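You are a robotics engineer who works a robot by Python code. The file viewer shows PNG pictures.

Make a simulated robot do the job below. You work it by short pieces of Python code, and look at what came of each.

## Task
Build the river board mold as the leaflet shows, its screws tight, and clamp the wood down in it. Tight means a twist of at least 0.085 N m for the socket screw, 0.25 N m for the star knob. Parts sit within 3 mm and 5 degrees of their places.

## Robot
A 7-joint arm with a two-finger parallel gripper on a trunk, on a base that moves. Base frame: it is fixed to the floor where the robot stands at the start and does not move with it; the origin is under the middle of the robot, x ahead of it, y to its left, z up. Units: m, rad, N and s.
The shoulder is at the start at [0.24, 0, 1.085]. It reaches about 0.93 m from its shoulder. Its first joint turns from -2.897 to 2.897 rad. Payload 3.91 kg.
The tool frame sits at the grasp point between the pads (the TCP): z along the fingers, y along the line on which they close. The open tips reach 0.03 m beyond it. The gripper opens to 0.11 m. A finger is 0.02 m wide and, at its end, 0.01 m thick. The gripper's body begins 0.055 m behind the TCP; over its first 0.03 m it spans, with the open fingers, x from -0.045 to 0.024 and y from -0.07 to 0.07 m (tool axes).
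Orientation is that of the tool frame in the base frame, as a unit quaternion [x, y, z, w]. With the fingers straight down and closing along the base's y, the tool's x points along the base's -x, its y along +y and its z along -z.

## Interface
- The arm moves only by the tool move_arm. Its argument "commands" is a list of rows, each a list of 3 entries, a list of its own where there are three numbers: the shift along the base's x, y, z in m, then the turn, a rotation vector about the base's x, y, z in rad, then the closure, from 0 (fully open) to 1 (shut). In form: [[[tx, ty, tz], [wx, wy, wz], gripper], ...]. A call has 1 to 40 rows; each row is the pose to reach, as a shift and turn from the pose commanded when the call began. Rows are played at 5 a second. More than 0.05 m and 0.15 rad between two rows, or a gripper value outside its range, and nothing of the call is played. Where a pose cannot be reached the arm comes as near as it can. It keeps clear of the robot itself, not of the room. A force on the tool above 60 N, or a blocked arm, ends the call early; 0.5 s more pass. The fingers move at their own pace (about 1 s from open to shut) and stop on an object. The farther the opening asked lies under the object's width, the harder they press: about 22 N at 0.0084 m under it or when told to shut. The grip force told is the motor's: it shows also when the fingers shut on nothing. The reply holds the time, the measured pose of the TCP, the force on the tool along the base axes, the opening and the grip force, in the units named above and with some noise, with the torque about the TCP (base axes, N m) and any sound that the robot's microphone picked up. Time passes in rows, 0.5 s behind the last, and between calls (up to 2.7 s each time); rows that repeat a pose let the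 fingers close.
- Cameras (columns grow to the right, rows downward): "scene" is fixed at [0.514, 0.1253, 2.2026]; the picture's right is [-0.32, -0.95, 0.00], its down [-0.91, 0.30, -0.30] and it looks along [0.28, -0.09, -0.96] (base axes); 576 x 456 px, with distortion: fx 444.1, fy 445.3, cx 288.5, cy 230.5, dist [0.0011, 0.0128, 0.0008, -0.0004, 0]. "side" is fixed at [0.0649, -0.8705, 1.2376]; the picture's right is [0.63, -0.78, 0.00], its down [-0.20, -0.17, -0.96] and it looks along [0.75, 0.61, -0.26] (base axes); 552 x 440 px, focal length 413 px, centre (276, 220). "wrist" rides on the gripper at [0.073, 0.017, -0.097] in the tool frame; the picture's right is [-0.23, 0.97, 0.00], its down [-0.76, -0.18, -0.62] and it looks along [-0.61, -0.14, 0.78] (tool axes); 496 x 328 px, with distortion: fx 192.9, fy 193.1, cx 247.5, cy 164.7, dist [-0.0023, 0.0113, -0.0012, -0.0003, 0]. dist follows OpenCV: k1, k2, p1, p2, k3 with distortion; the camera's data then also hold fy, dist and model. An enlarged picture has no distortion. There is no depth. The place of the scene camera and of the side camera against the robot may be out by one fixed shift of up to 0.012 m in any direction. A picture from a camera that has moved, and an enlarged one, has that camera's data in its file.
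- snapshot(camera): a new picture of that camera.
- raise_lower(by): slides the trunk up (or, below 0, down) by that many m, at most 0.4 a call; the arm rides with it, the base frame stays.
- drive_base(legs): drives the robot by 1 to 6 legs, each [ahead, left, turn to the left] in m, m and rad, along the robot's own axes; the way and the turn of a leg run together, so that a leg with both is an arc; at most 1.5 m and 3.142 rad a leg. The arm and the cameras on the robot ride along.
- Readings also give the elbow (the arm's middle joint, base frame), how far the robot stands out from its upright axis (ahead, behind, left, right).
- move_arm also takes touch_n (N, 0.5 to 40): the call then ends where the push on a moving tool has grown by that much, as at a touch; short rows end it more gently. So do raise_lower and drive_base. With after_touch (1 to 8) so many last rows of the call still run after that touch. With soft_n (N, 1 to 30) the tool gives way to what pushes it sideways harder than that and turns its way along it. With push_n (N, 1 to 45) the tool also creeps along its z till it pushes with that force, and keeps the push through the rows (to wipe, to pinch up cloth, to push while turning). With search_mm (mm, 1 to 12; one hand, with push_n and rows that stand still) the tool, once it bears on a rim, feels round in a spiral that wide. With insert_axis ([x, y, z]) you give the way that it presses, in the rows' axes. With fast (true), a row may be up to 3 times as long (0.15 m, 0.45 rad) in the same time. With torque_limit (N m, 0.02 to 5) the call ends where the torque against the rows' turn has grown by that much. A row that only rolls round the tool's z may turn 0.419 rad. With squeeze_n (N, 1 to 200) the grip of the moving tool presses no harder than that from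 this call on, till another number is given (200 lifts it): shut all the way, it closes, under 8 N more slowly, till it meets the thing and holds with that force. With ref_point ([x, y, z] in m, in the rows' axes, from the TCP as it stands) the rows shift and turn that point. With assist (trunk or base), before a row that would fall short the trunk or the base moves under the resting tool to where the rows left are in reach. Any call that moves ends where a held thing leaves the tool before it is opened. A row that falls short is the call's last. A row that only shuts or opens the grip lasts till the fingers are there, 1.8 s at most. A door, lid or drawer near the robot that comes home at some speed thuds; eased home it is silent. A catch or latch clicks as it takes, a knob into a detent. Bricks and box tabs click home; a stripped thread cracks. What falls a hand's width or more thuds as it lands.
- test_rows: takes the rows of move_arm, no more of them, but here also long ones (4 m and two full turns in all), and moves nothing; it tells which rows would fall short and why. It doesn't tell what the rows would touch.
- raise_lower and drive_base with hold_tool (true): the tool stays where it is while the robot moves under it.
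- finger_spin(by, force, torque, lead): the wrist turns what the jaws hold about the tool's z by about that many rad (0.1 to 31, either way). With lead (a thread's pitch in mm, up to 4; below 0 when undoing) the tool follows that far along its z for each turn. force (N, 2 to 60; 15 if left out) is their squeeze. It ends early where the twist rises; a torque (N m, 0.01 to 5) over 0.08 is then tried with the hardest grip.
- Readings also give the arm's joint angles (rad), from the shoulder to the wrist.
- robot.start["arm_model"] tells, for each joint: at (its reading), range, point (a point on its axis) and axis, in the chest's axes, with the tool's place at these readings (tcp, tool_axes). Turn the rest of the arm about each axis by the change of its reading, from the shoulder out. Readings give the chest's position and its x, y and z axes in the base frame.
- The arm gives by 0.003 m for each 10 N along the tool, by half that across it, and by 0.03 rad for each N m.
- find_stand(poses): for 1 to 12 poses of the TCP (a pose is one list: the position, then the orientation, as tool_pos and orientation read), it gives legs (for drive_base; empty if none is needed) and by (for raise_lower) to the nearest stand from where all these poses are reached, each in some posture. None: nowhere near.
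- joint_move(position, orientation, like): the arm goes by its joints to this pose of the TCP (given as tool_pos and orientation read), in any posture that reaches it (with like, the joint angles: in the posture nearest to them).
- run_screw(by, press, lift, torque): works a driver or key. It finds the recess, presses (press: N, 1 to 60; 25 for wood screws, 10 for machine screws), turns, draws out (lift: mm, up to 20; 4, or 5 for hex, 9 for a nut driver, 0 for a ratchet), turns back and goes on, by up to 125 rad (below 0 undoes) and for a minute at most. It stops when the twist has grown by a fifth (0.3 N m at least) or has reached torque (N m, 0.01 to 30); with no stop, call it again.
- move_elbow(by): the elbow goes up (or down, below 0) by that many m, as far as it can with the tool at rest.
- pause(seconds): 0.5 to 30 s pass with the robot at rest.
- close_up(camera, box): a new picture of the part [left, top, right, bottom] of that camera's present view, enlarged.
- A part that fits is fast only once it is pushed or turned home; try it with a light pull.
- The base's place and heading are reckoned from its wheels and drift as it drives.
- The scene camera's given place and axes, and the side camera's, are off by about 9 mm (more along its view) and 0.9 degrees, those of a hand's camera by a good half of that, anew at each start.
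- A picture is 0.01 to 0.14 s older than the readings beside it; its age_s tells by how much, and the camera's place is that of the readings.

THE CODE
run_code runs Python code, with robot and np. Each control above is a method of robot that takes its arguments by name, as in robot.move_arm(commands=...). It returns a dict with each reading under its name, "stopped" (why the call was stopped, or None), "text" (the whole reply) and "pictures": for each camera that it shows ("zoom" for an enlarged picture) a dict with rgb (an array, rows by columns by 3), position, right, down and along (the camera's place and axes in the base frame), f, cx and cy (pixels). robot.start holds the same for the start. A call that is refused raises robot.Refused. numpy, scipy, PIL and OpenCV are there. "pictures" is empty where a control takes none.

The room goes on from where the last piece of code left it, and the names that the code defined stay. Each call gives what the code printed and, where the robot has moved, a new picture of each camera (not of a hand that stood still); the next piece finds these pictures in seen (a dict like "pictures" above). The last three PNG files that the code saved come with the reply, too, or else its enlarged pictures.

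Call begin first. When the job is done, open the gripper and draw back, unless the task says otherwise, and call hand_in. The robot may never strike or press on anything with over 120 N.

Request:
begin()

```text
The code runs in /workdir/runs/start0.
time_s: 0.0
tool_pos: [0.5519, 0.0575, 1.2182]
orientation: [0.0, 1.0, 0.001, 0.0]
contact_force: [0.4, -0.2, 0.5]
torque: [0.02, 0.01, 0.0]
opening: 0.1102
gripper_force: 0.1
joint angles: [0.941, 1.979, -0.843, 1.944, -0.857, 2.007, -1.815]
elbow: [0.4496, -0.2442, 1.2503]
trunk travel left (down, up): [-0.6, 0.082]
robot x, y, heading: [-0.0002, 0.0023, 0.005]
stands out: [0.598, 0.34, 0.34, 0.34]
chest position: [0.1403, -0.0001, 1.0858]
chest axes: [[1.0, 0.0, 0.0], [0.0, 1.0, 0.0], [0.0, 0.0, 1.0]]
at 0 s; pictures: scene, wrist, side
```

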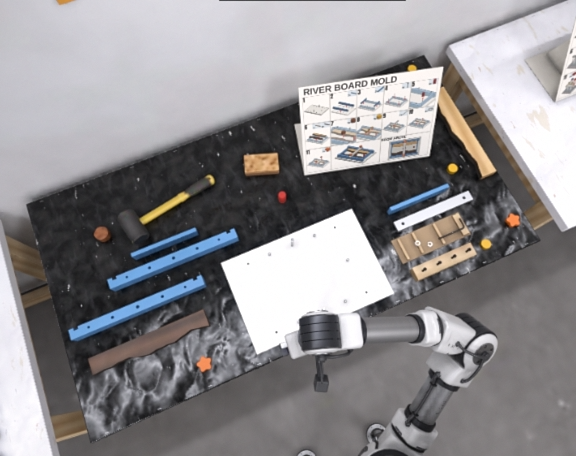

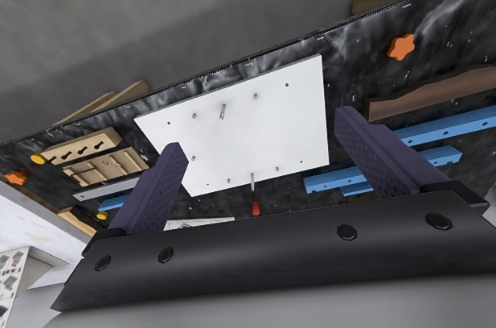

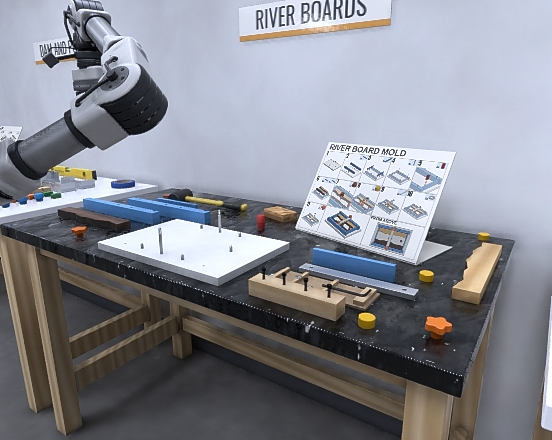

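```python
from PIL import Image
import cv2
print(robot.start.keys())
print(robot.start['arm_model'])
r=robot.close_up(camera='scene', box=[295,60,450,180])
z=r['pictures']['zoom']; print({k:(v.shape if k=='rgb' else v) for k,v in z.items()})
Image.fromarray(z['rgb']).save('a.png')
r=robot.close_up(camera='side', box=[295,135,460,265])
z=r['pictures']['zoom']
Image.fromarray(z['rgb']).save('b.png')
print(r['text'])
```

```text
dict_keys(['stopped', 'text', 'time_s', 'tool_pos', 'orientation', 'contact_force', 'torque', 'opening', 'gripper_force', 'joint angles', 'elbow', 'trunk travel left (down, up)', 'robot x, y, heading', 'stands out', 'chest position', 'chest axes', 'pictures', 'arm_model'])
{'at': [0.94056, 1.9799, -0.8423, 1.94447, -0.85713, 2.00748, -1.81427], 'range': [[-2.86234, 2.86234], [-1.15192, 2.16421], [-2.56563, 2.56563], [0.03491, 2.56563], [-2.86234, 2.86234], [-2.00713, 2.00713], [-3.00197, 3.00197]], 'point': [[0.1, 0.0, 0.1], [0.1, 0.0, 0.0], [0.1584, -0.08, 0.043], [0.3104, -0.2438, 0.1648], [0.3591, -0.1584, 0.2345], [0.4126, 0.0568, 0.3381], [0.4126, 0.0568, 0.2681]], 'axis': [[0.0, 0.0, -1.0], [-0.8079, -0.5894, 0.0], [0.5407, -0.7412, 0.3978], [-0.7128, -0.1526, 0.6846], [0.2185, 0.8792, 0.4235], [-0.9704, 0.2413, -0.0004], [0.0005, 0.0004, -1.0]], 'slides': [False, False, False, False, False, False, False], 'tcp': [0.4127, 0.0569, 0.1331], 'tool_axes': [[-1.0, 0.0002, -0.0005], [0.0002, 1.0, 0.0004], [0.0005, 0.0004, -1.0]]}
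{'position': array([0.514 , 0.1253, 2.2026]), 'right': array([-0.3174, -0.9483,  0.    ]), 'down': array([-0.906 ,  0.3032, -0.2952]), 'along': array([ 0.2799, -0.0937, -0.9554]), 'f': 1649.8, 'cx': -24.2, 'cy': 636.7, 'age_s': 0.067, 'rgb': (454, 576, 3)}
3.35 times; it has an f, cx and cy of its own
at 0 s; pictures: a.png, b.png
```

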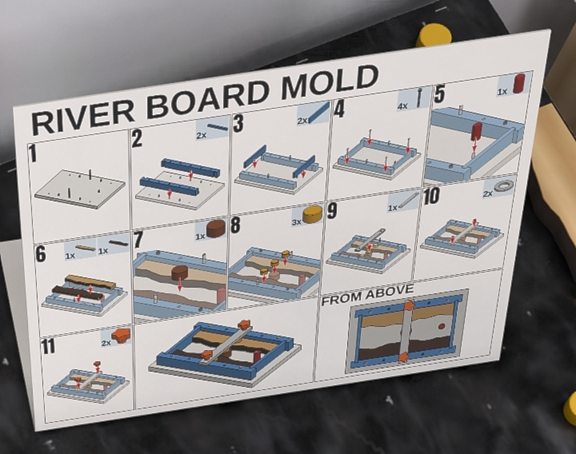

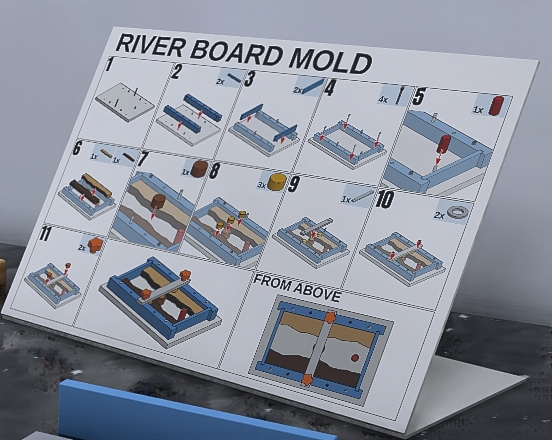

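```python
def zoom(cam,box,name=None,scale=None):
    r=robot.close_up(camera=cam, box=[int(b) for b in box])
    z=r['pictures']['zoom']
    if name:
        im=Image.fromarray(z['rgb'])
        if scale: im=im.resize((int(im.width*scale),int(im.height*scale)),Image.LANCZOS)
        im.save(name)
    return z
zoom('scene',[298,85,378,148],'a.png',1.8)
zoom('scene',[365,70,445,133],'b.png',1.8)
zoom('scene',[330,115,430,175],'c.png',1.8)
```

```text
at 0 s; pictures: a.png, b.png, c.png
```

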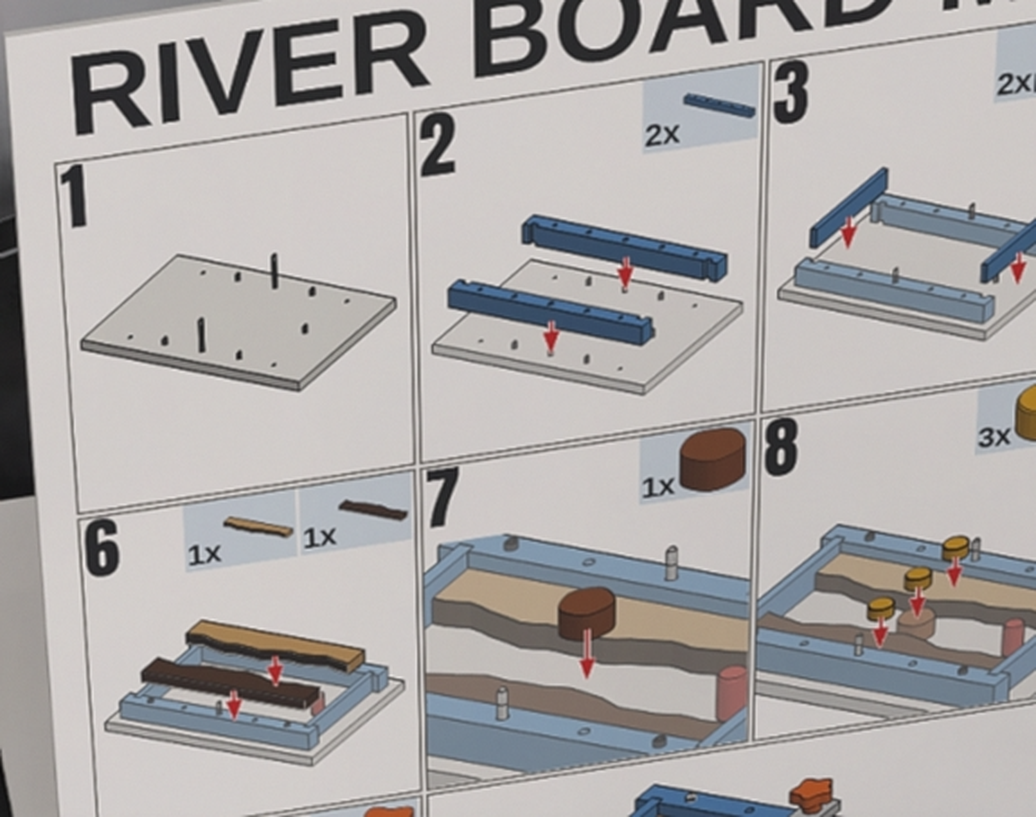

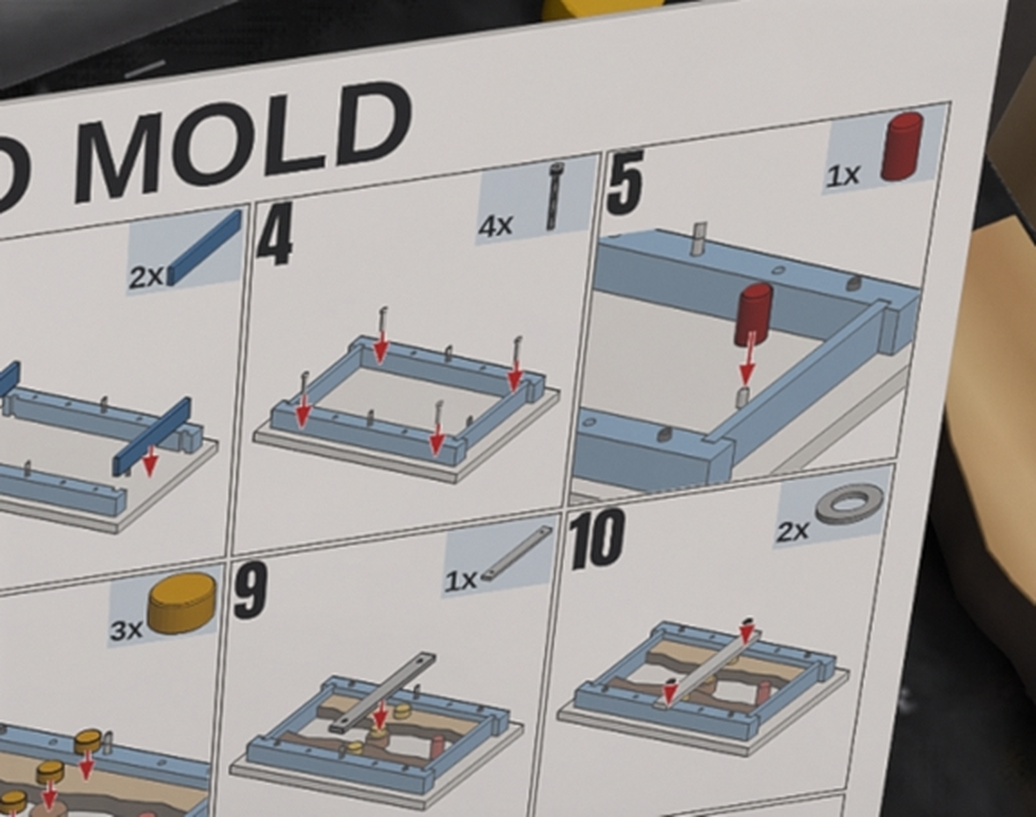

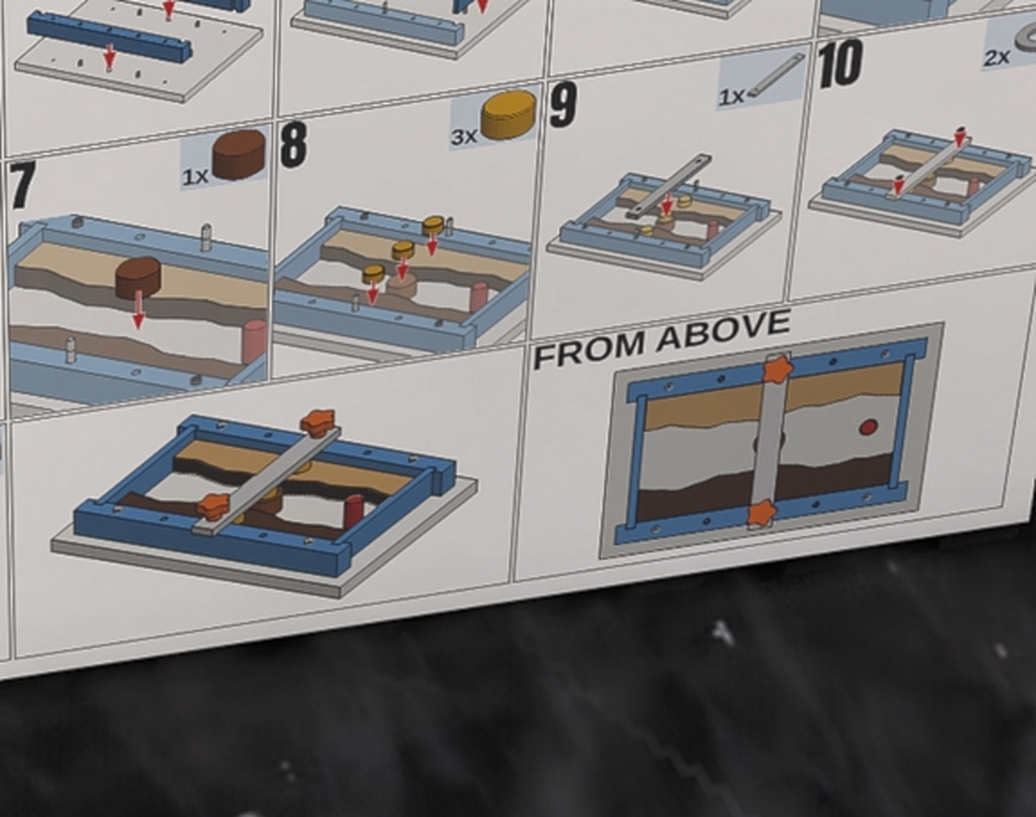

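```python
zoom('side',[305,150,395,222],'a.png',1.8)
zoom('side',[365,150,455,222],'b.png',1.8)
zoom('side',[320,195,430,260],'c.png',1.8)
```

```text
at 0 s; pictures: a.png, b.png, c.png
```

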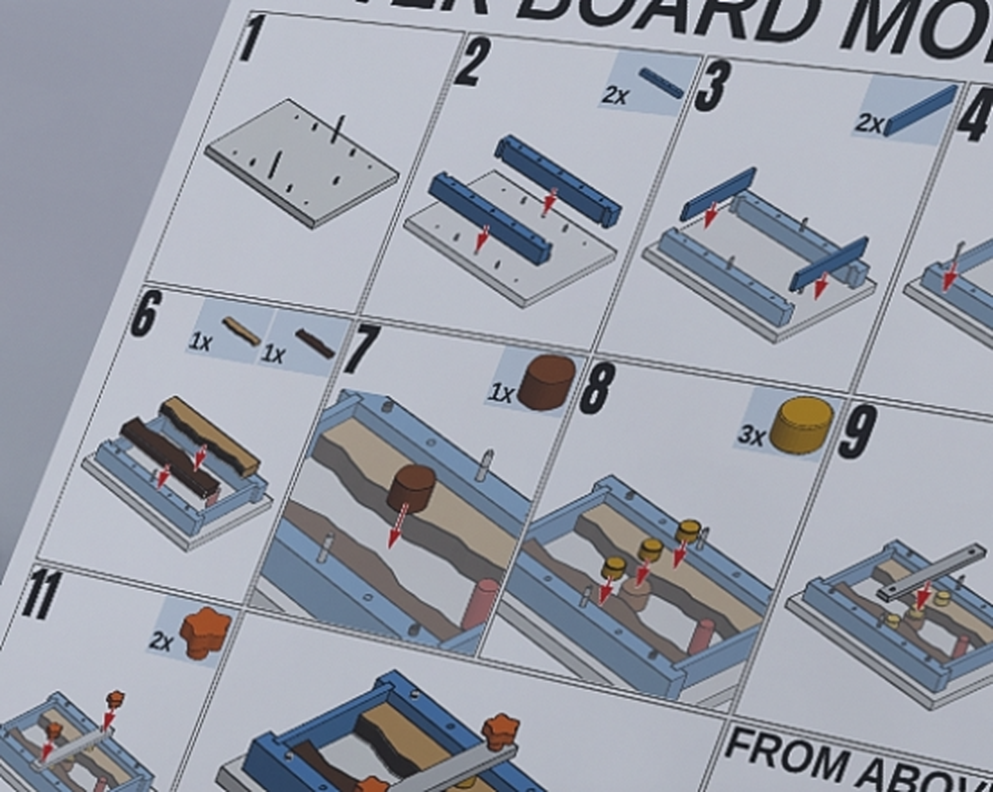

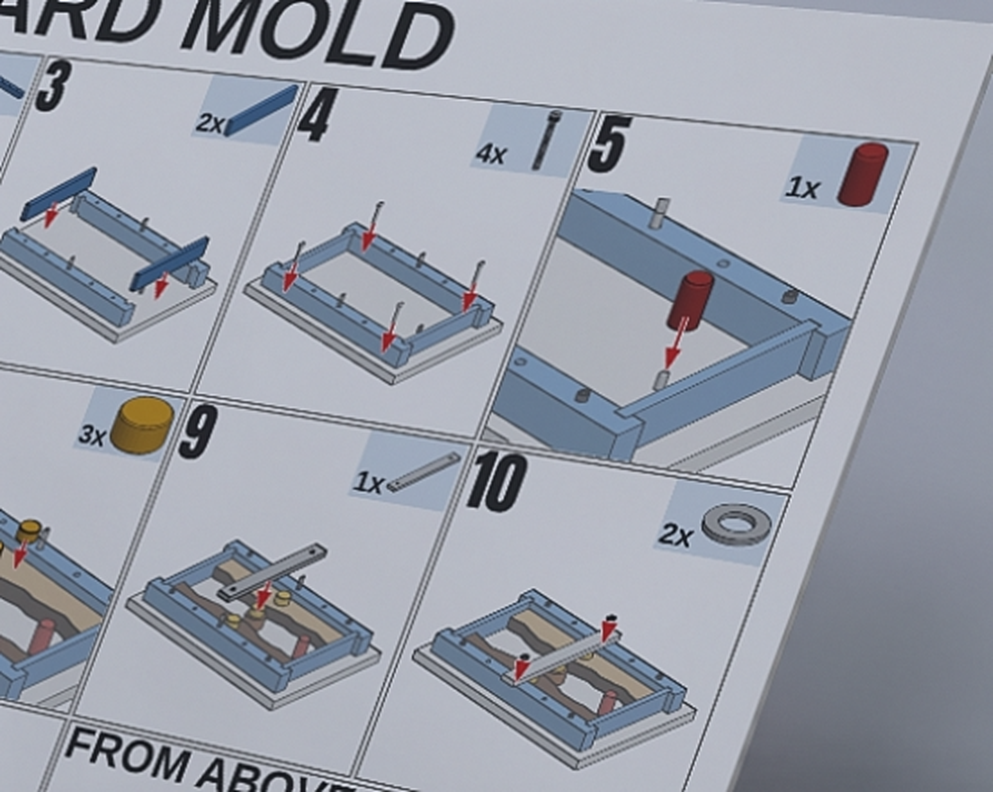

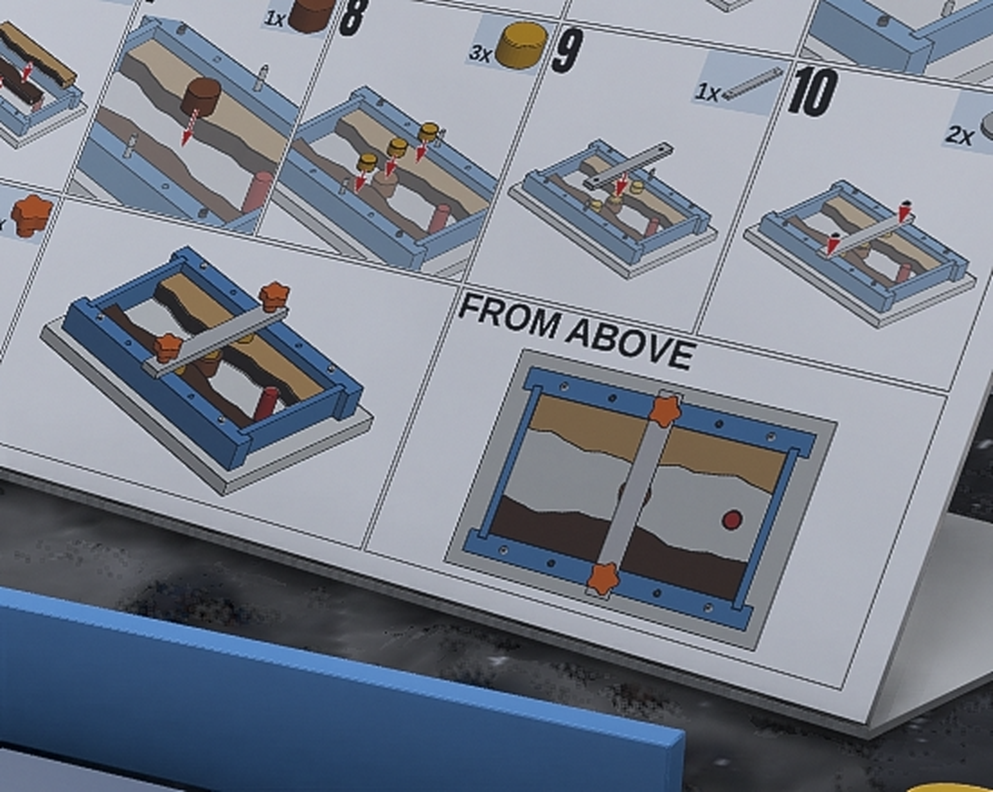

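```python
zoom('scene',[375,160,535,290],'a.png',1.8)
zoom('scene',[60,200,250,385],'b.png',1.8)
zoom('scene',[210,180,410,360],'c.png',1.8)
```

```text
at 0 s; pictures: a.png, b.png, c.png
```

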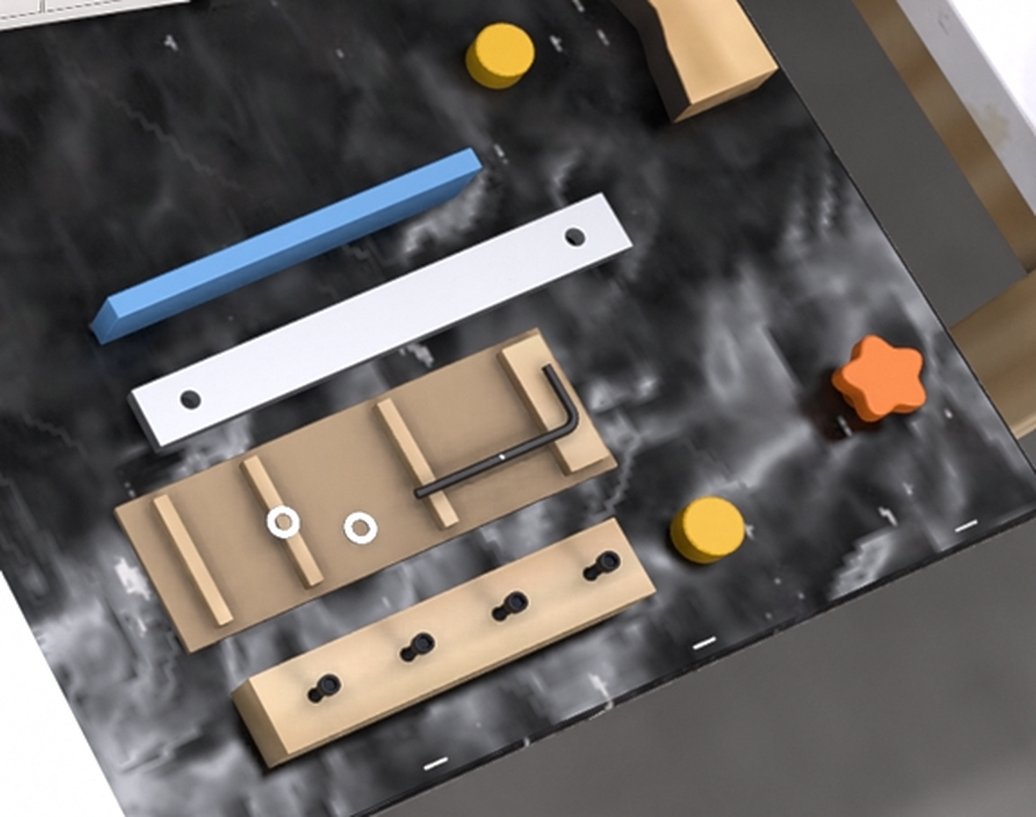

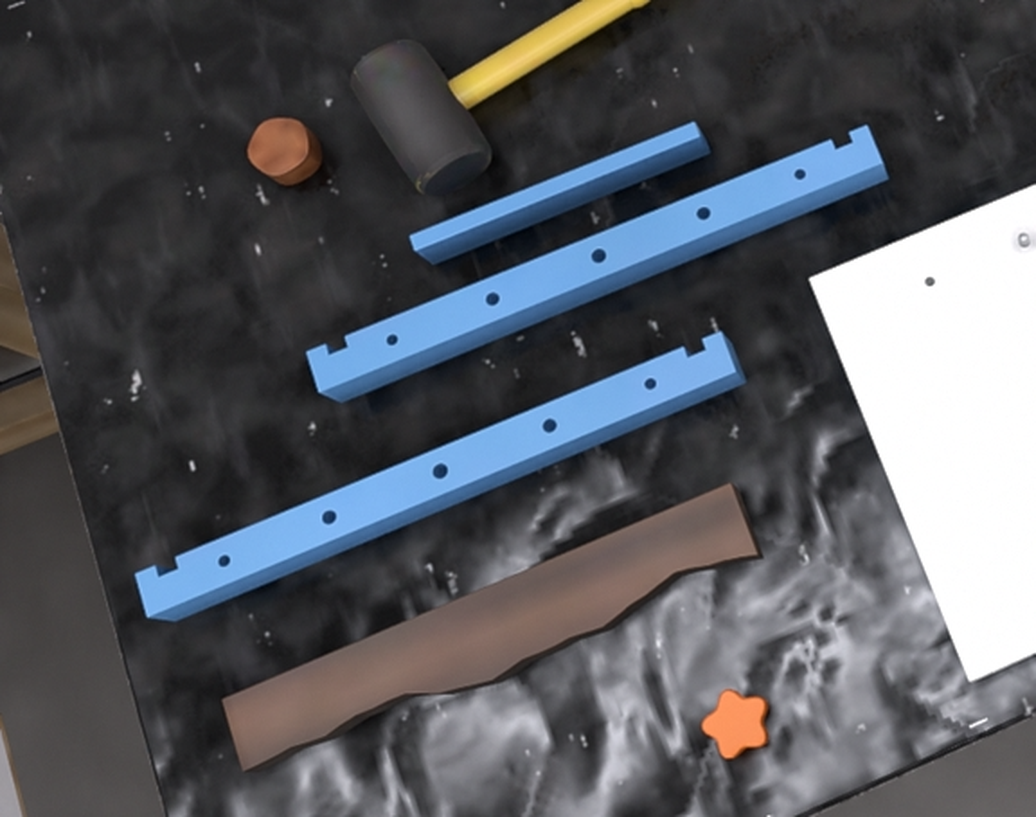

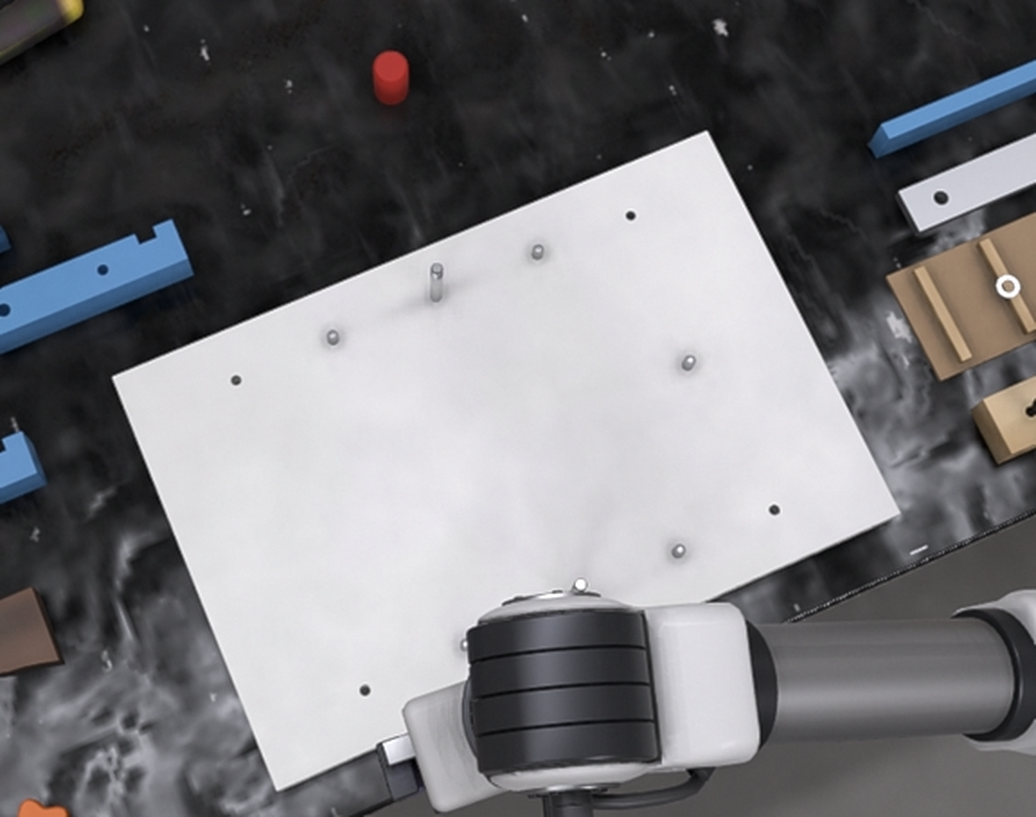

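```python
zoom('side',[240,235,400,345],'a.png',1.8)
zoom('side',[50,175,220,285],'b.png',1.8)
zoom('side',[380,220,520,350],'c.png',1.8)
```

```text
at 0 s; pictures: a.png, b.png, c.png
```

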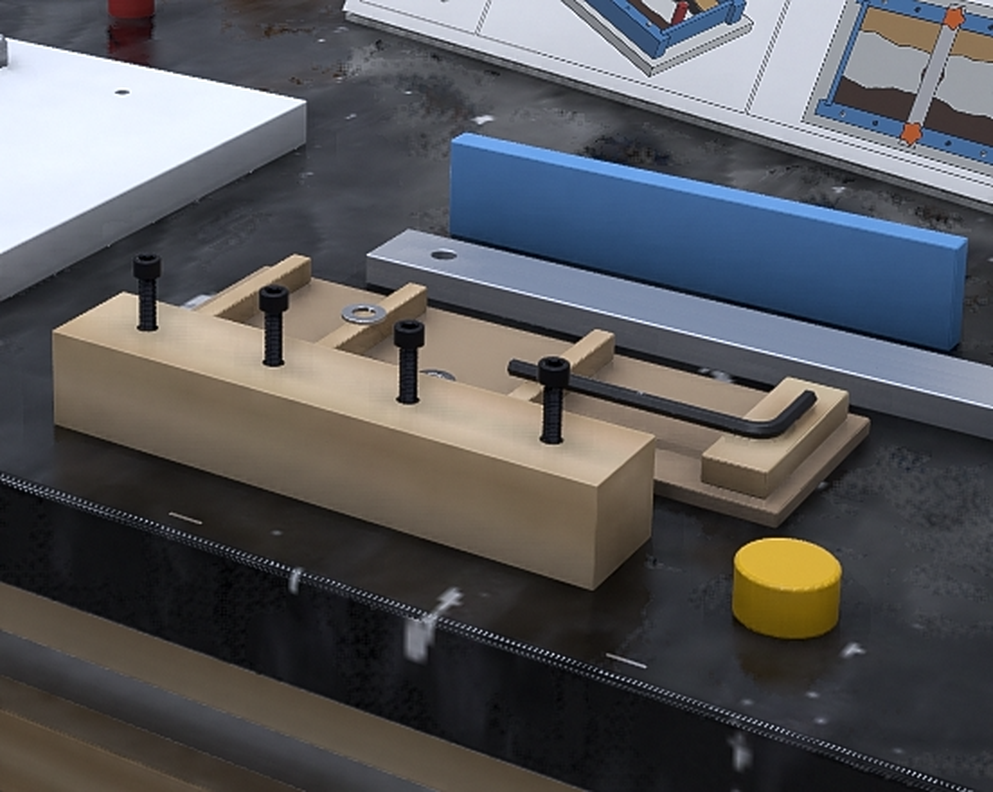

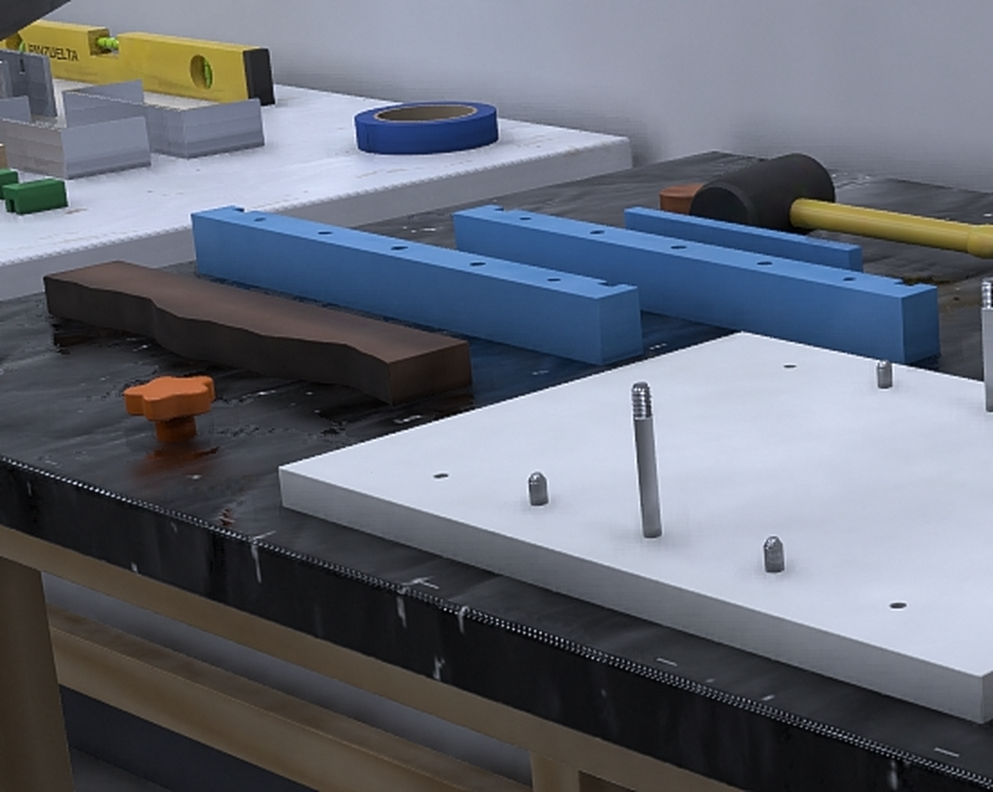

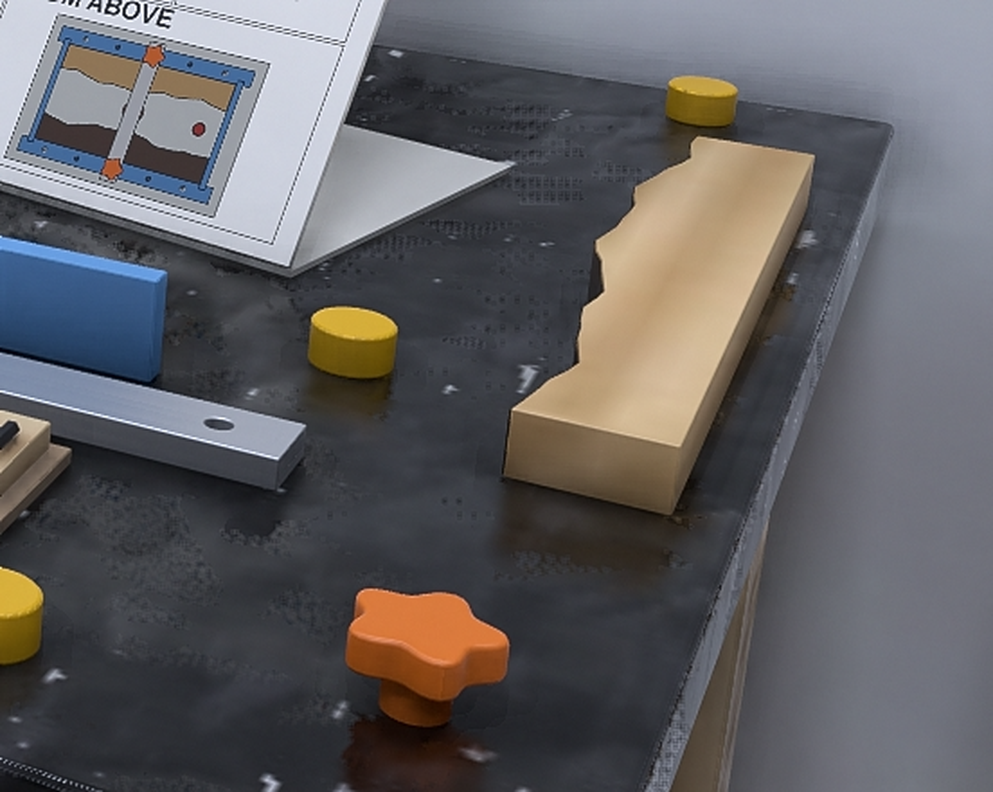

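```python
from scipy.spatial.transform import Rotation as Rot
np.set_printoptions(precision=4,suppress=True,linewidth=150)
P0=robot.start['pictures']
for k,p in P0.items(): print(k,{a:(b.shape if a=='rgb' else b) for a,b in p.items()})
def Rc(p): return np.array([p['right'],p['down'],p['along']],float).T
def Kc(p):
    return np.array([[p['f'],0,p['cx']],[0,p.get('fy',p['f']),p['cy']],[0,0,1.]])
def nrm(p,uv):
    d=np.array(p.get('dist',[0,0,0,0,0]),float)
    x=cv2.undistortPoints(np.array(uv,float).reshape(-1,1,2),Kc(p),d).reshape(-1,2)
    return np.c_[x,np.ones(len(x))]
def ray(p,uv):
    d=(Rc(p)@nrm(p,uv).T).T[0]
    return np.array(p['position'],float),d/np.linalg.norm(d)
def onz(p,uv,z):
    o,d=ray(p,uv); return o+d*(z-o[2])/d[2]
def tri(rays):
    A=np.zeros((3,3));b=np.zeros(3)
    for o,d in rays:
        M=np.eye(3)-np.outer(d,d);A+=M;b+=M@o
    x=np.linalg.solve(A,b)
    return x,[float(np.linalg.norm(np.cross(x-o,d))) for o,d in rays]
S=P0['scene'];D=P0['side']
for n,a,b in [('plate FR',(393,293.5),(217,274)),('plate BR',(352,208.5),(289.5,241)),('plate FL',(257.5,353),(98,243)),('knobR',(513,220),(438,323)),('knobL',(205.5,364),(79,229)),('red',(282,195),(261,216)),('yel1',(486,244),(367,316)),('yel2',(453,168),(426,272)),('yel3',(412,68),(484,234))]:
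    print(n,tri([ray(S,a),ray(D,b)]))
```

```text
scene {'position': array([0.514 , 0.1253, 2.2026]), 'right': array([-0.3174, -0.9483,  0.    ]), 'down': array([-0.906 ,  0.3032, -0.2952]), 'along': array([ 0.2799, -0.0937, -0.9554]), 'f': 444.1, 'cx': 288.5, 'cy': 230.5, 'fy': 445.3, 'dist': array([ 0.0011,  0.0128,  0.0008, -0.0004,  0.    ]), 'model': 'radial', 'age_s': 0.067, 'rgb': (456, 576, 3)}
wrist {'position': array([0.48  , 0.0735, 1.316 ]), 'right': array([0.2267, 0.974 , 0.0008]), 'down': array([ 0.7618, -0.1778,  0.6229]), 'along': array([ 0.6069, -0.1406, -0.7822]), 'f': 192.9, 'cx': 247.5, 'cy': 164.7, 'fy': 193.1, 'dist': array([-0.0023,  0.0113, -0.0012, -0.0003,  0.    ]), 'model': 'radial', 'age_s': 0.029, 'rgb': (328, 496, 3)}
side {'position': array([ 0.0649, -0.8705,  1.2376]), 'right': array([ 0.6303, -0.7764,  0.    ]), 'down': array([-0.2049, -0.1663, -0.9645]), 'along': array([ 0.7488,  0.6079, -0.2639]), 'f': 412.6, 'cx': 276.0, 'cy': 220.0, 'age_s': 0.109, 'rgb': (440, 552, 3)}
plate FR (array([ 0.6229, -0.242 ,  0.8868]), [0.008917830366913492, 0.008917830366913404])
plate BR (array([ 0.9108, -0.2225,  0.8842]), [0.007139881485668156, 0.007139881485668118])
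plate FL (array([0.5879, 0.1937, 0.8764]), [0.006762843769343564, 0.006762843769343654])
knobR (array([ 0.7131, -0.6859,  0.8868]), [0.006178989159184003, 0.006178989159184015])
knobL (array([0.6072, 0.3417, 0.8844]), [0.008201157564289758, 0.008201157564289662])
red (array([ 1.019 , -0.0252,  0.8997]), [0.007492082176204105, 0.0074920821762038846])
yel1 (array([ 0.6716, -0.576 ,  0.8794]), [0.0073317044126198485, 0.007331704412619795])
yel2 (array([ 0.9367, -0.5863,  0.8804]), [0.006068521640675303, 0.00606852164067555])
yel3 (array([ 1.3346, -0.6129,  0.8779]), [0.006138886679174452, 0.0061388866791744455])
at 0 s; pictures: none, as the robot has not moved
```

```python
import time
def proj(p,X):
    X=np.atleast_2d(X)
    c=(X-np.array(p['position']))@np.linalg.inv(Rc(p)).T
    x=c[:,0]/c[:,2];y=c[:,1]/c[:,2]
    k1,k2,p1,p2,k3=p.get('dist',[0,0,0,0,0])
    r2=x*x+y*y;rad=1+k1*r2+k2*r2**2+k3*r2**3
    xd=x*rad+2*p1*x*y+p2*(r2+2*x*x);yd=y*rad+p1*(r2+2*y*y)+2*p2*x*y
    uv=np.c_[p['f']*xd+p['cx'],p.get('fy',p['f'])*yd+p['cy']]
    uv[c[:,2]<=0.005]=-1e4
    return uv
def ortho(p,xr,yr,z,res,grid=None,name=None):
    # up = +x, right = -y
    xs=np.arange(xr[1],xr[0],-res);ys=np.arange(yr[1],yr[0],-res)
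    X,Y=np.meshgrid(xs,ys,indexing='ij')
    uv=proj(p,np.c_[X.ravel(),Y.ravel(),np.full(X.size,z)]).astype(np.float32).reshape(X.shape+(2,))
    im=cv2.remap(np.ascontiguousarray(p['rgb']),uv[...,0],uv[...,1],cv2.INTER_CUBIC)
    if grid:
        for x in np.arange(np.ceil(xr[0]/grid)*grid,xr[1],grid):
            r=int(round((xr[1]-x)/res));ov=im.copy();cv2.line(ov,(0,r),(im.shape[1],r),(0,255,0),1);im=cv2.addWeighted(ov,.35,im,.65,0);cv2.putText(im,'%.3f'%x,(2,r-2),0,0.4,(255,0,255),1)
        for y in np.arange(np.ceil(yr[0]/grid)*grid,yr[1],grid):
            c=int(round((yr[1]-y)/res));ov=im.copy();cv2.line(ov,(c,0),(c,im.shape[0]),(0,255,0),1);im=cv2.addWeighted(ov,.35,im,.65,0);cv2.putText(im,'%.3f'%y,(c+2,12),0,0.4,(255,0,255),1)
    if name: Image.fromarray(im).save(name)
    return im
ortho(S,(0.4,1.5),(-0.95,0.95),0.88,0.0014,0.1,'a.png')
for i in range(5):
    r=robot.pause(seconds=0.5); print(r['time_s'],r['tool_pos'],r['orientation'],r['contact_force'],r['torque'],r['joint angles'],r['robot x, y, heading'])
print(r['text'])
r=robot.snapshot(camera='wrist');print(r.keys(),r['text'])
```

```text
0.5 [0.5519, 0.0575, 1.2182] [0.0, 1.0, 0.001, 0.0] [1.0, -0.4, -0.6] [-0.01, 0.02, 0.03] [0.941, 1.979, -0.843, 1.944, -0.857, 2.007, -1.813] [-0.0002, 0.0023, 0.005]
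1.0 [0.5519, 0.0575, 1.2182] [0.0, 1.0, 0.001, 0.0] [-0.5, -0.8, 0.4] [0.0, 0.0, -0.02] [0.941, 1.979, -0.843, 1.944, -0.857, 2.007, -1.815] [-0.0002, 0.0023, 0.005]
1.5 [0.5519, 0.0575, 1.2182] [0.0, 1.0, 0.001, 0.0] [0.3, 0.6, -0.3] [0.0, 0.02, 0.0] [0.941, 1.979, -0.843, 1.944, -0.857, 2.007, -1.815] [-0.0002, 0.0023, 0.005]
2.0 [0.5519, 0.0575, 1.2182] [0.0, 1.0, 0.001, 0.0] [0.0, -0.4, -0.2] [0.02, -0.01, 0.0] [0.941, 1.979, -0.843, 1.944, -0.857, 2.007, -1.815] [-0.0002, 0.0023, 0.005]
2.5 [0.5519, 0.0575, 1.2182] [0.0, 1.0, 0.001, 0.0] [-0.1, 0.8, 1.1] [-0.02, -0.02, 0.0] [0.941, 1.979, -0.843, 1.944, -0.857, 2.007, -1.815] [-0.0002, 0.0023, 0.005]
time_s: 2.5
tool_pos: [0.5519, 0.0575, 1.2182]
orientation: [0.0, 1.0, 0.001, 0.0]
contact_force: [-0.1, 0.8, 1.1]
mean force: [-0.01, -0.14, 0.26]
torque: [-0.02, -0.02, 0.0]
opening: 0.1102
gripper_force: 0.0
joint angles: [0.941, 1.979, -0.843, 1.944, -0.857, 2.007, -1.815]
elbow: [0.4496, -0.2442, 1.2503]
trunk travel left (down, up): [-0.6, 0.082]
robot x, y, heading: [-0.0002, 0.0023, 0.005]
stands out: [0.598, 0.34, 0.34, 0.34]
chest position: [0.1403, -0.0001, 1.0858]
chest axes: [[1.0, 0.0, 0.0], [0.0, 1.0, 0.0], [0.0, 0.0, 1.0]]
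dict_keys(['stopped', 'text', 'taken', 'pictures']) taken
at 3 s; pictures: scene, wrist, side, a.png
```

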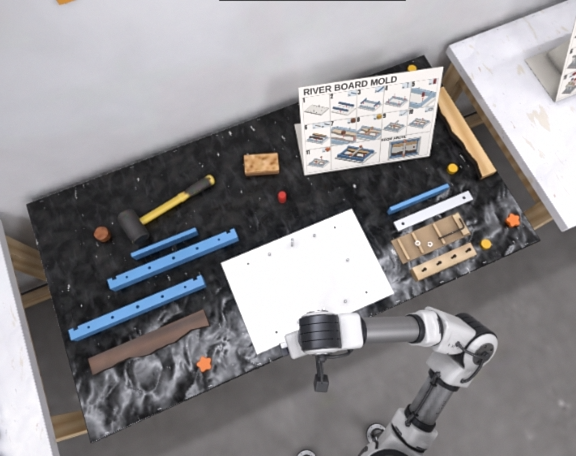

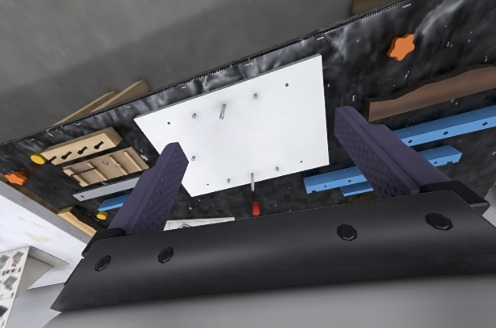

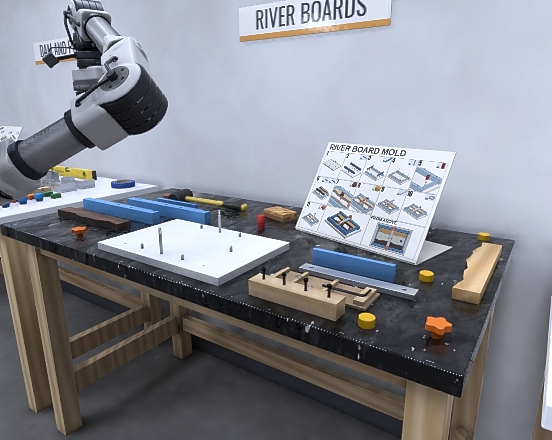

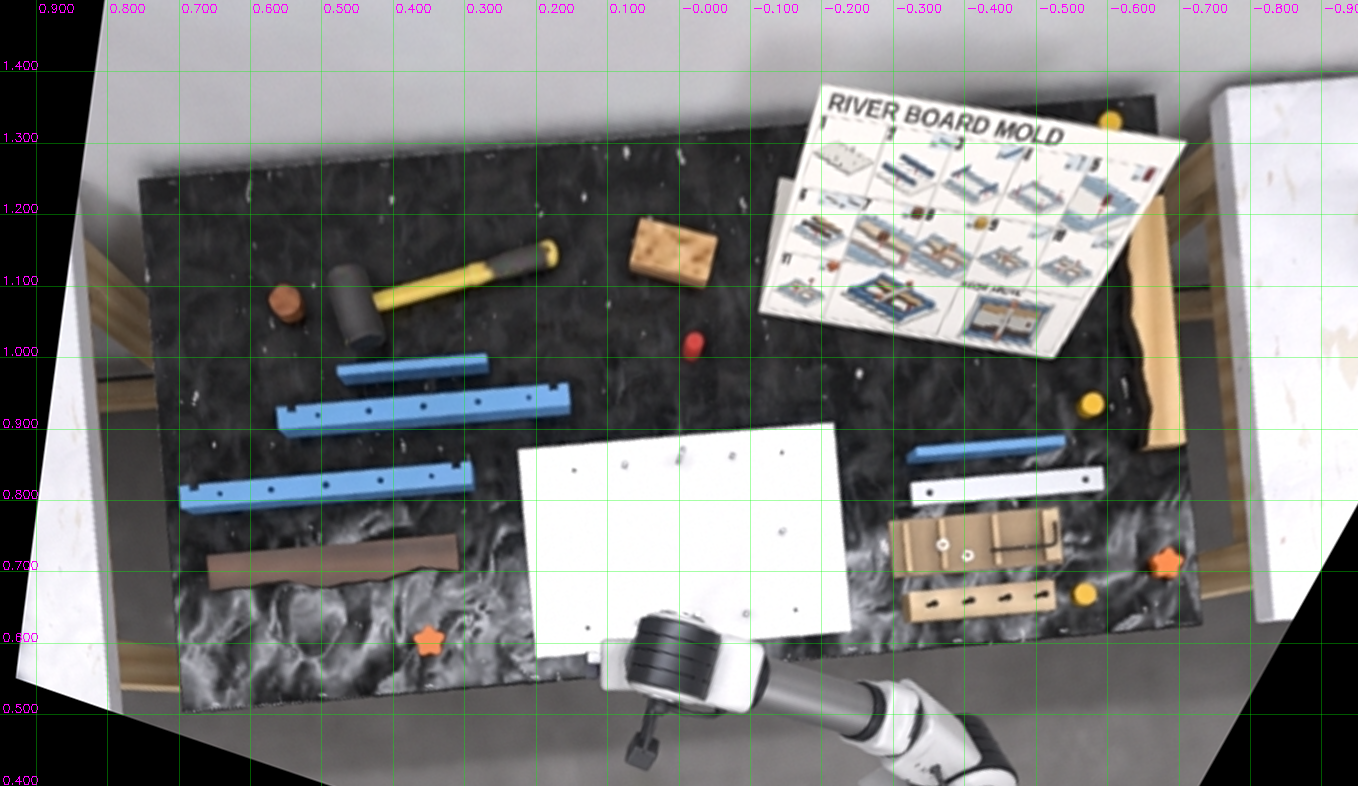

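```python
last=robot.pause(seconds=0.5)
GR=[0.0]
def upd(r):
    global last
    if 'tool_pos' in r: last=r
    return r
def pos(): return np.array(last['tool_pos'],float)
def ori(): return Rot.from_quat(last['orientation'])
Rdown=Rot.from_quat([0,1,0,0])
def RD(yaw_deg,tilt_deg=0,roll_deg=0):
    # yaw about world z; tilt>0 points the fingers ahead (along yaw direction)
    return Rot.from_euler('z',yaw_deg,degrees=True)*Rot.from_euler('y',-tilt_deg,degrees=True)*Rot.from_euler('x',roll_deg,degrees=True)*Rdown
def ypr(R=None):
    R=ori() if R is None else R
    e=(R*Rdown.inv()).as_euler('ZYX',degrees=True); return np.array([e[0],-e[1],e[2]])
def st(r=None,tag=''):
    r=r or last
    print(tag,'t',r['time_s'],'pos',r['tool_pos'],'ypr',np.round(ypr(Rot.from_quat(r['orientation'])),2),'F',r.get('mean force',r['contact_force']),'T',r['torque'],'open',r['opening'],'gf',r['gripper_force'],'| stop:',r['stopped'], r.get('sound',''))
def jst(): print('q',last['joint angles'],'elbow',last['elbow'],'base',last['robot x, y, heading'],'trunk',last['trunk travel left (down, up)'])
def mkrows(dp,dw,g,step=0.04,astep=0.13,n=None):
    dp=np.array(dp,float);dw=np.array(dw,float)
    if n is None: n=int(max(1,np.ceil(np.linalg.norm(dp)/step),np.ceil(np.linalg.norm(dw)/astep)))
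    return [[list(map(float,dp*i/n)),list(map(float,dw*i/n)),float(g)] for i in range(1,n+1)]
def rel(dp,dw=(0,0,0),g=None,step=0.04,astep=0.13,hold=0,**kw):
    if g is not None: GR[0]=g
    rows=mkrows(dp,dw,GR[0],step,astep)
    if len(rows)+hold>40:
        k=int(np.ceil(len(rows)/(40-hold)))
        for i in range(k):
            r=rel(np.array(dp)/k,np.array(dw)/k,None,step*1.0001,astep*1.0001,hold if i==k-1 else 0,**kw)
            if r['stopped']: break
        return r
    rows+= [rows[-1]]*hold
    return upd(robot.move_arm(commands=rows,**kw))
def delta(p,R,long=False):
    dp=np.zeros(3) if p is None else np.array(p,float)-pos()
    dw=np.zeros(3) if R is None else (R*ori().inv()).as_rotvec()
    if long:
        a=np.linalg.norm(dw);dw=dw/a*(a-2*np.pi)
    return dp,dw
def test(p,R,long=False):
    dp,dw=delta(p,R,long)
    n=int(min(40,max(1,np.ceil(np.linalg.norm(dp)/0.04),np.ceil(np.linalg.norm(dw)/0.13))))
    r=robot.test_rows(commands=mkrows(dp,dw,GR[0],n=n)); return r
def goto(p,R=None,g=None,step=0.04,astep=0.13,fine=0,long=False,hold=1,**kw):
    dp,dw=delta(p,R,long)
    r=rel(dp,dw,g,step,astep,hold,**kw)
    if r['stopped']: print('STOPPED',r['stopped']); return r
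    for i in range(fine):
        dp,dw=delta(p,R)
        if np.linalg.norm(dp)<0.00015 and np.linalg.norm(dw)<0.0025: break
        if np.linalg.norm(dp)>0.01: print('far off',dp); break
        r=rel(dp,dw,None,step,astep,1)
    return r
AM=robot.start['arm_model']
def fk(q):
    T=np.eye(4);pts=[]
    for i in range(7):
        a=np.array(AM['axis'][i],float);a/=np.linalg.norm(a);p=np.array(AM['point'][i],float)
        pts.append(T[:3,:3]@p+T[:3,3])
        Ri=Rot.from_rotvec(a*(q[i]-AM['at'][i])).as_matrix()
        Ti=np.eye(4);Ti[:3,:3]=Ri;Ti[:3,3]=p-Ri@p
        T=T@Ti
    return T[:3,:3]@np.array(AM['tcp'])+T[:3,3],T[:3,:3]@np.array(AM['tool_axes']).T,np.array(pts)
r=upd(robot.drive_base(legs=[[0.12,0,0.079]]));print(r['text'])
print(test([0.72,0.0,1.08],RD(4.8))['text'])
```

```text
time_s: 4.6
tool_pos: [0.6679, 0.1062, 1.2176]
orientation: [-0.04, 0.999, 0.0, 0.0]
contact_force: [0.3, 0.3, -0.5]
torque: [0.01, 0.0, 0.0]
opening: 0.1102
gripper_force: 0.1
joint angles: [0.941, 1.979, -0.843, 1.944, -0.857, 2.007, -1.813]
elbow: [0.5893, -0.2016, 1.25]
trunk travel left (down, up): [-0.6, 0.082]
robot x, y, heading: [0.1208, 0.0074, 0.077]
stands out: [0.598, 0.34, 0.34, 0.34]
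chest position: [0.2596, 0.0159, 1.0849]
chest axes: [[0.9967, 0.0813, -0.0005], [-0.0813, 0.9967, 0.0001], [0.0005, 0.0, 1.0]]
every row is in reach
at 5 s; pictures: scene, wrist, side
```

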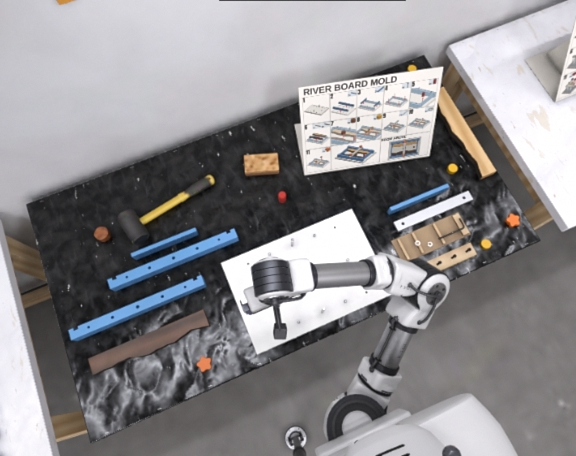

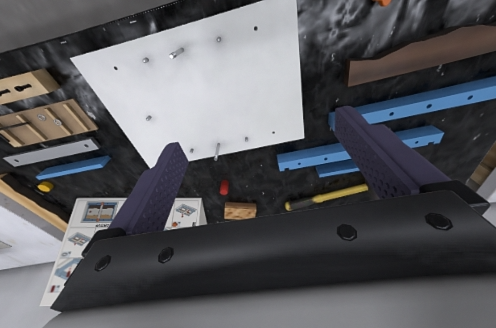

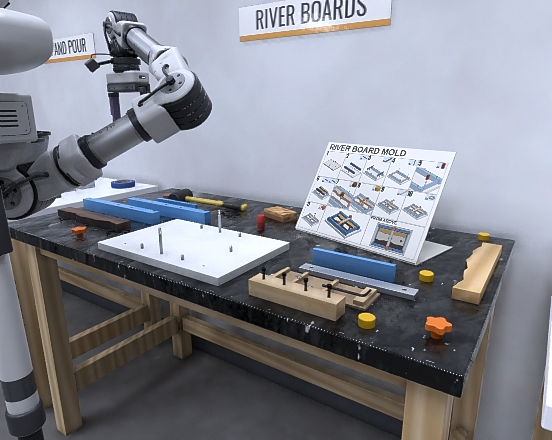

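```python
goto([0.72,0.0,1.08],RD(4.8),fine=2);st();jst()
def snap(cam='wrist'):
    return robot.snapshot(camera=cam)['pictures'][cam]
W=snap()
CAL={'dt':np.zeros(3),'dr':np.zeros(3)}
def cal(p,c=None):
    c=c or CAL
    q=dict(p);R=Rot.from_matrix(Rc(p)).as_matrix()
    q['position']=np.array(p['position'])+R@c['dt']
    R2=R@Rot.from_rotvec(c['dr']).as_matrix()
    q['right'],q['down'],q['along']=R2[:,0],R2[:,1],R2[:,2]
    q['raw']=p
    return q
def zat(X,k=6,W=None,name=None,scale=None):
    W=W or cal(snap())
    u,v=proj(W,X)[0];w,h=496/k,328/k
    if not(0<=u<496 and 0<=v<328): return None
    l=min(max(u-w/2,0),496-w);t=min(max(v-h/2,0),328-h)
    z=robot.close_up(camera='wrist',box=[int(round(l)),int(round(t)),int(round(l+w)),int(round(t+h))])['pictures']['zoom']
    if name:
        im=Image.fromarray(z['rgb'])
        if scale: im=im.resize((int(im.width*scale),int(im.height*scale)),Image.LANCZOS)
        im.save(name)
    return cal(z)
Image.fromarray(W['rgb']).resize((992,656),Image.LANCZOS).save('a.png')
```

```text
t 7.2 pos [0.7201, 0.0001, 1.0814] ypr [ 5.27  0.11 -0.01] F [-0.4, 0.3, 0.1] T [0.02, 0.0, -0.01] open 0.1102 gf 0.0 | stop: None 
q [1.286, 1.848, -1.138, 2.126, -1.101, 1.77, -2.203] elbow [0.5115, -0.2832, 1.1989] base [0.1231, 0.0062, 0.079] trunk [-0.6, 0.082]
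at 7 s; pictures: scene, wrist, side, a.png
```

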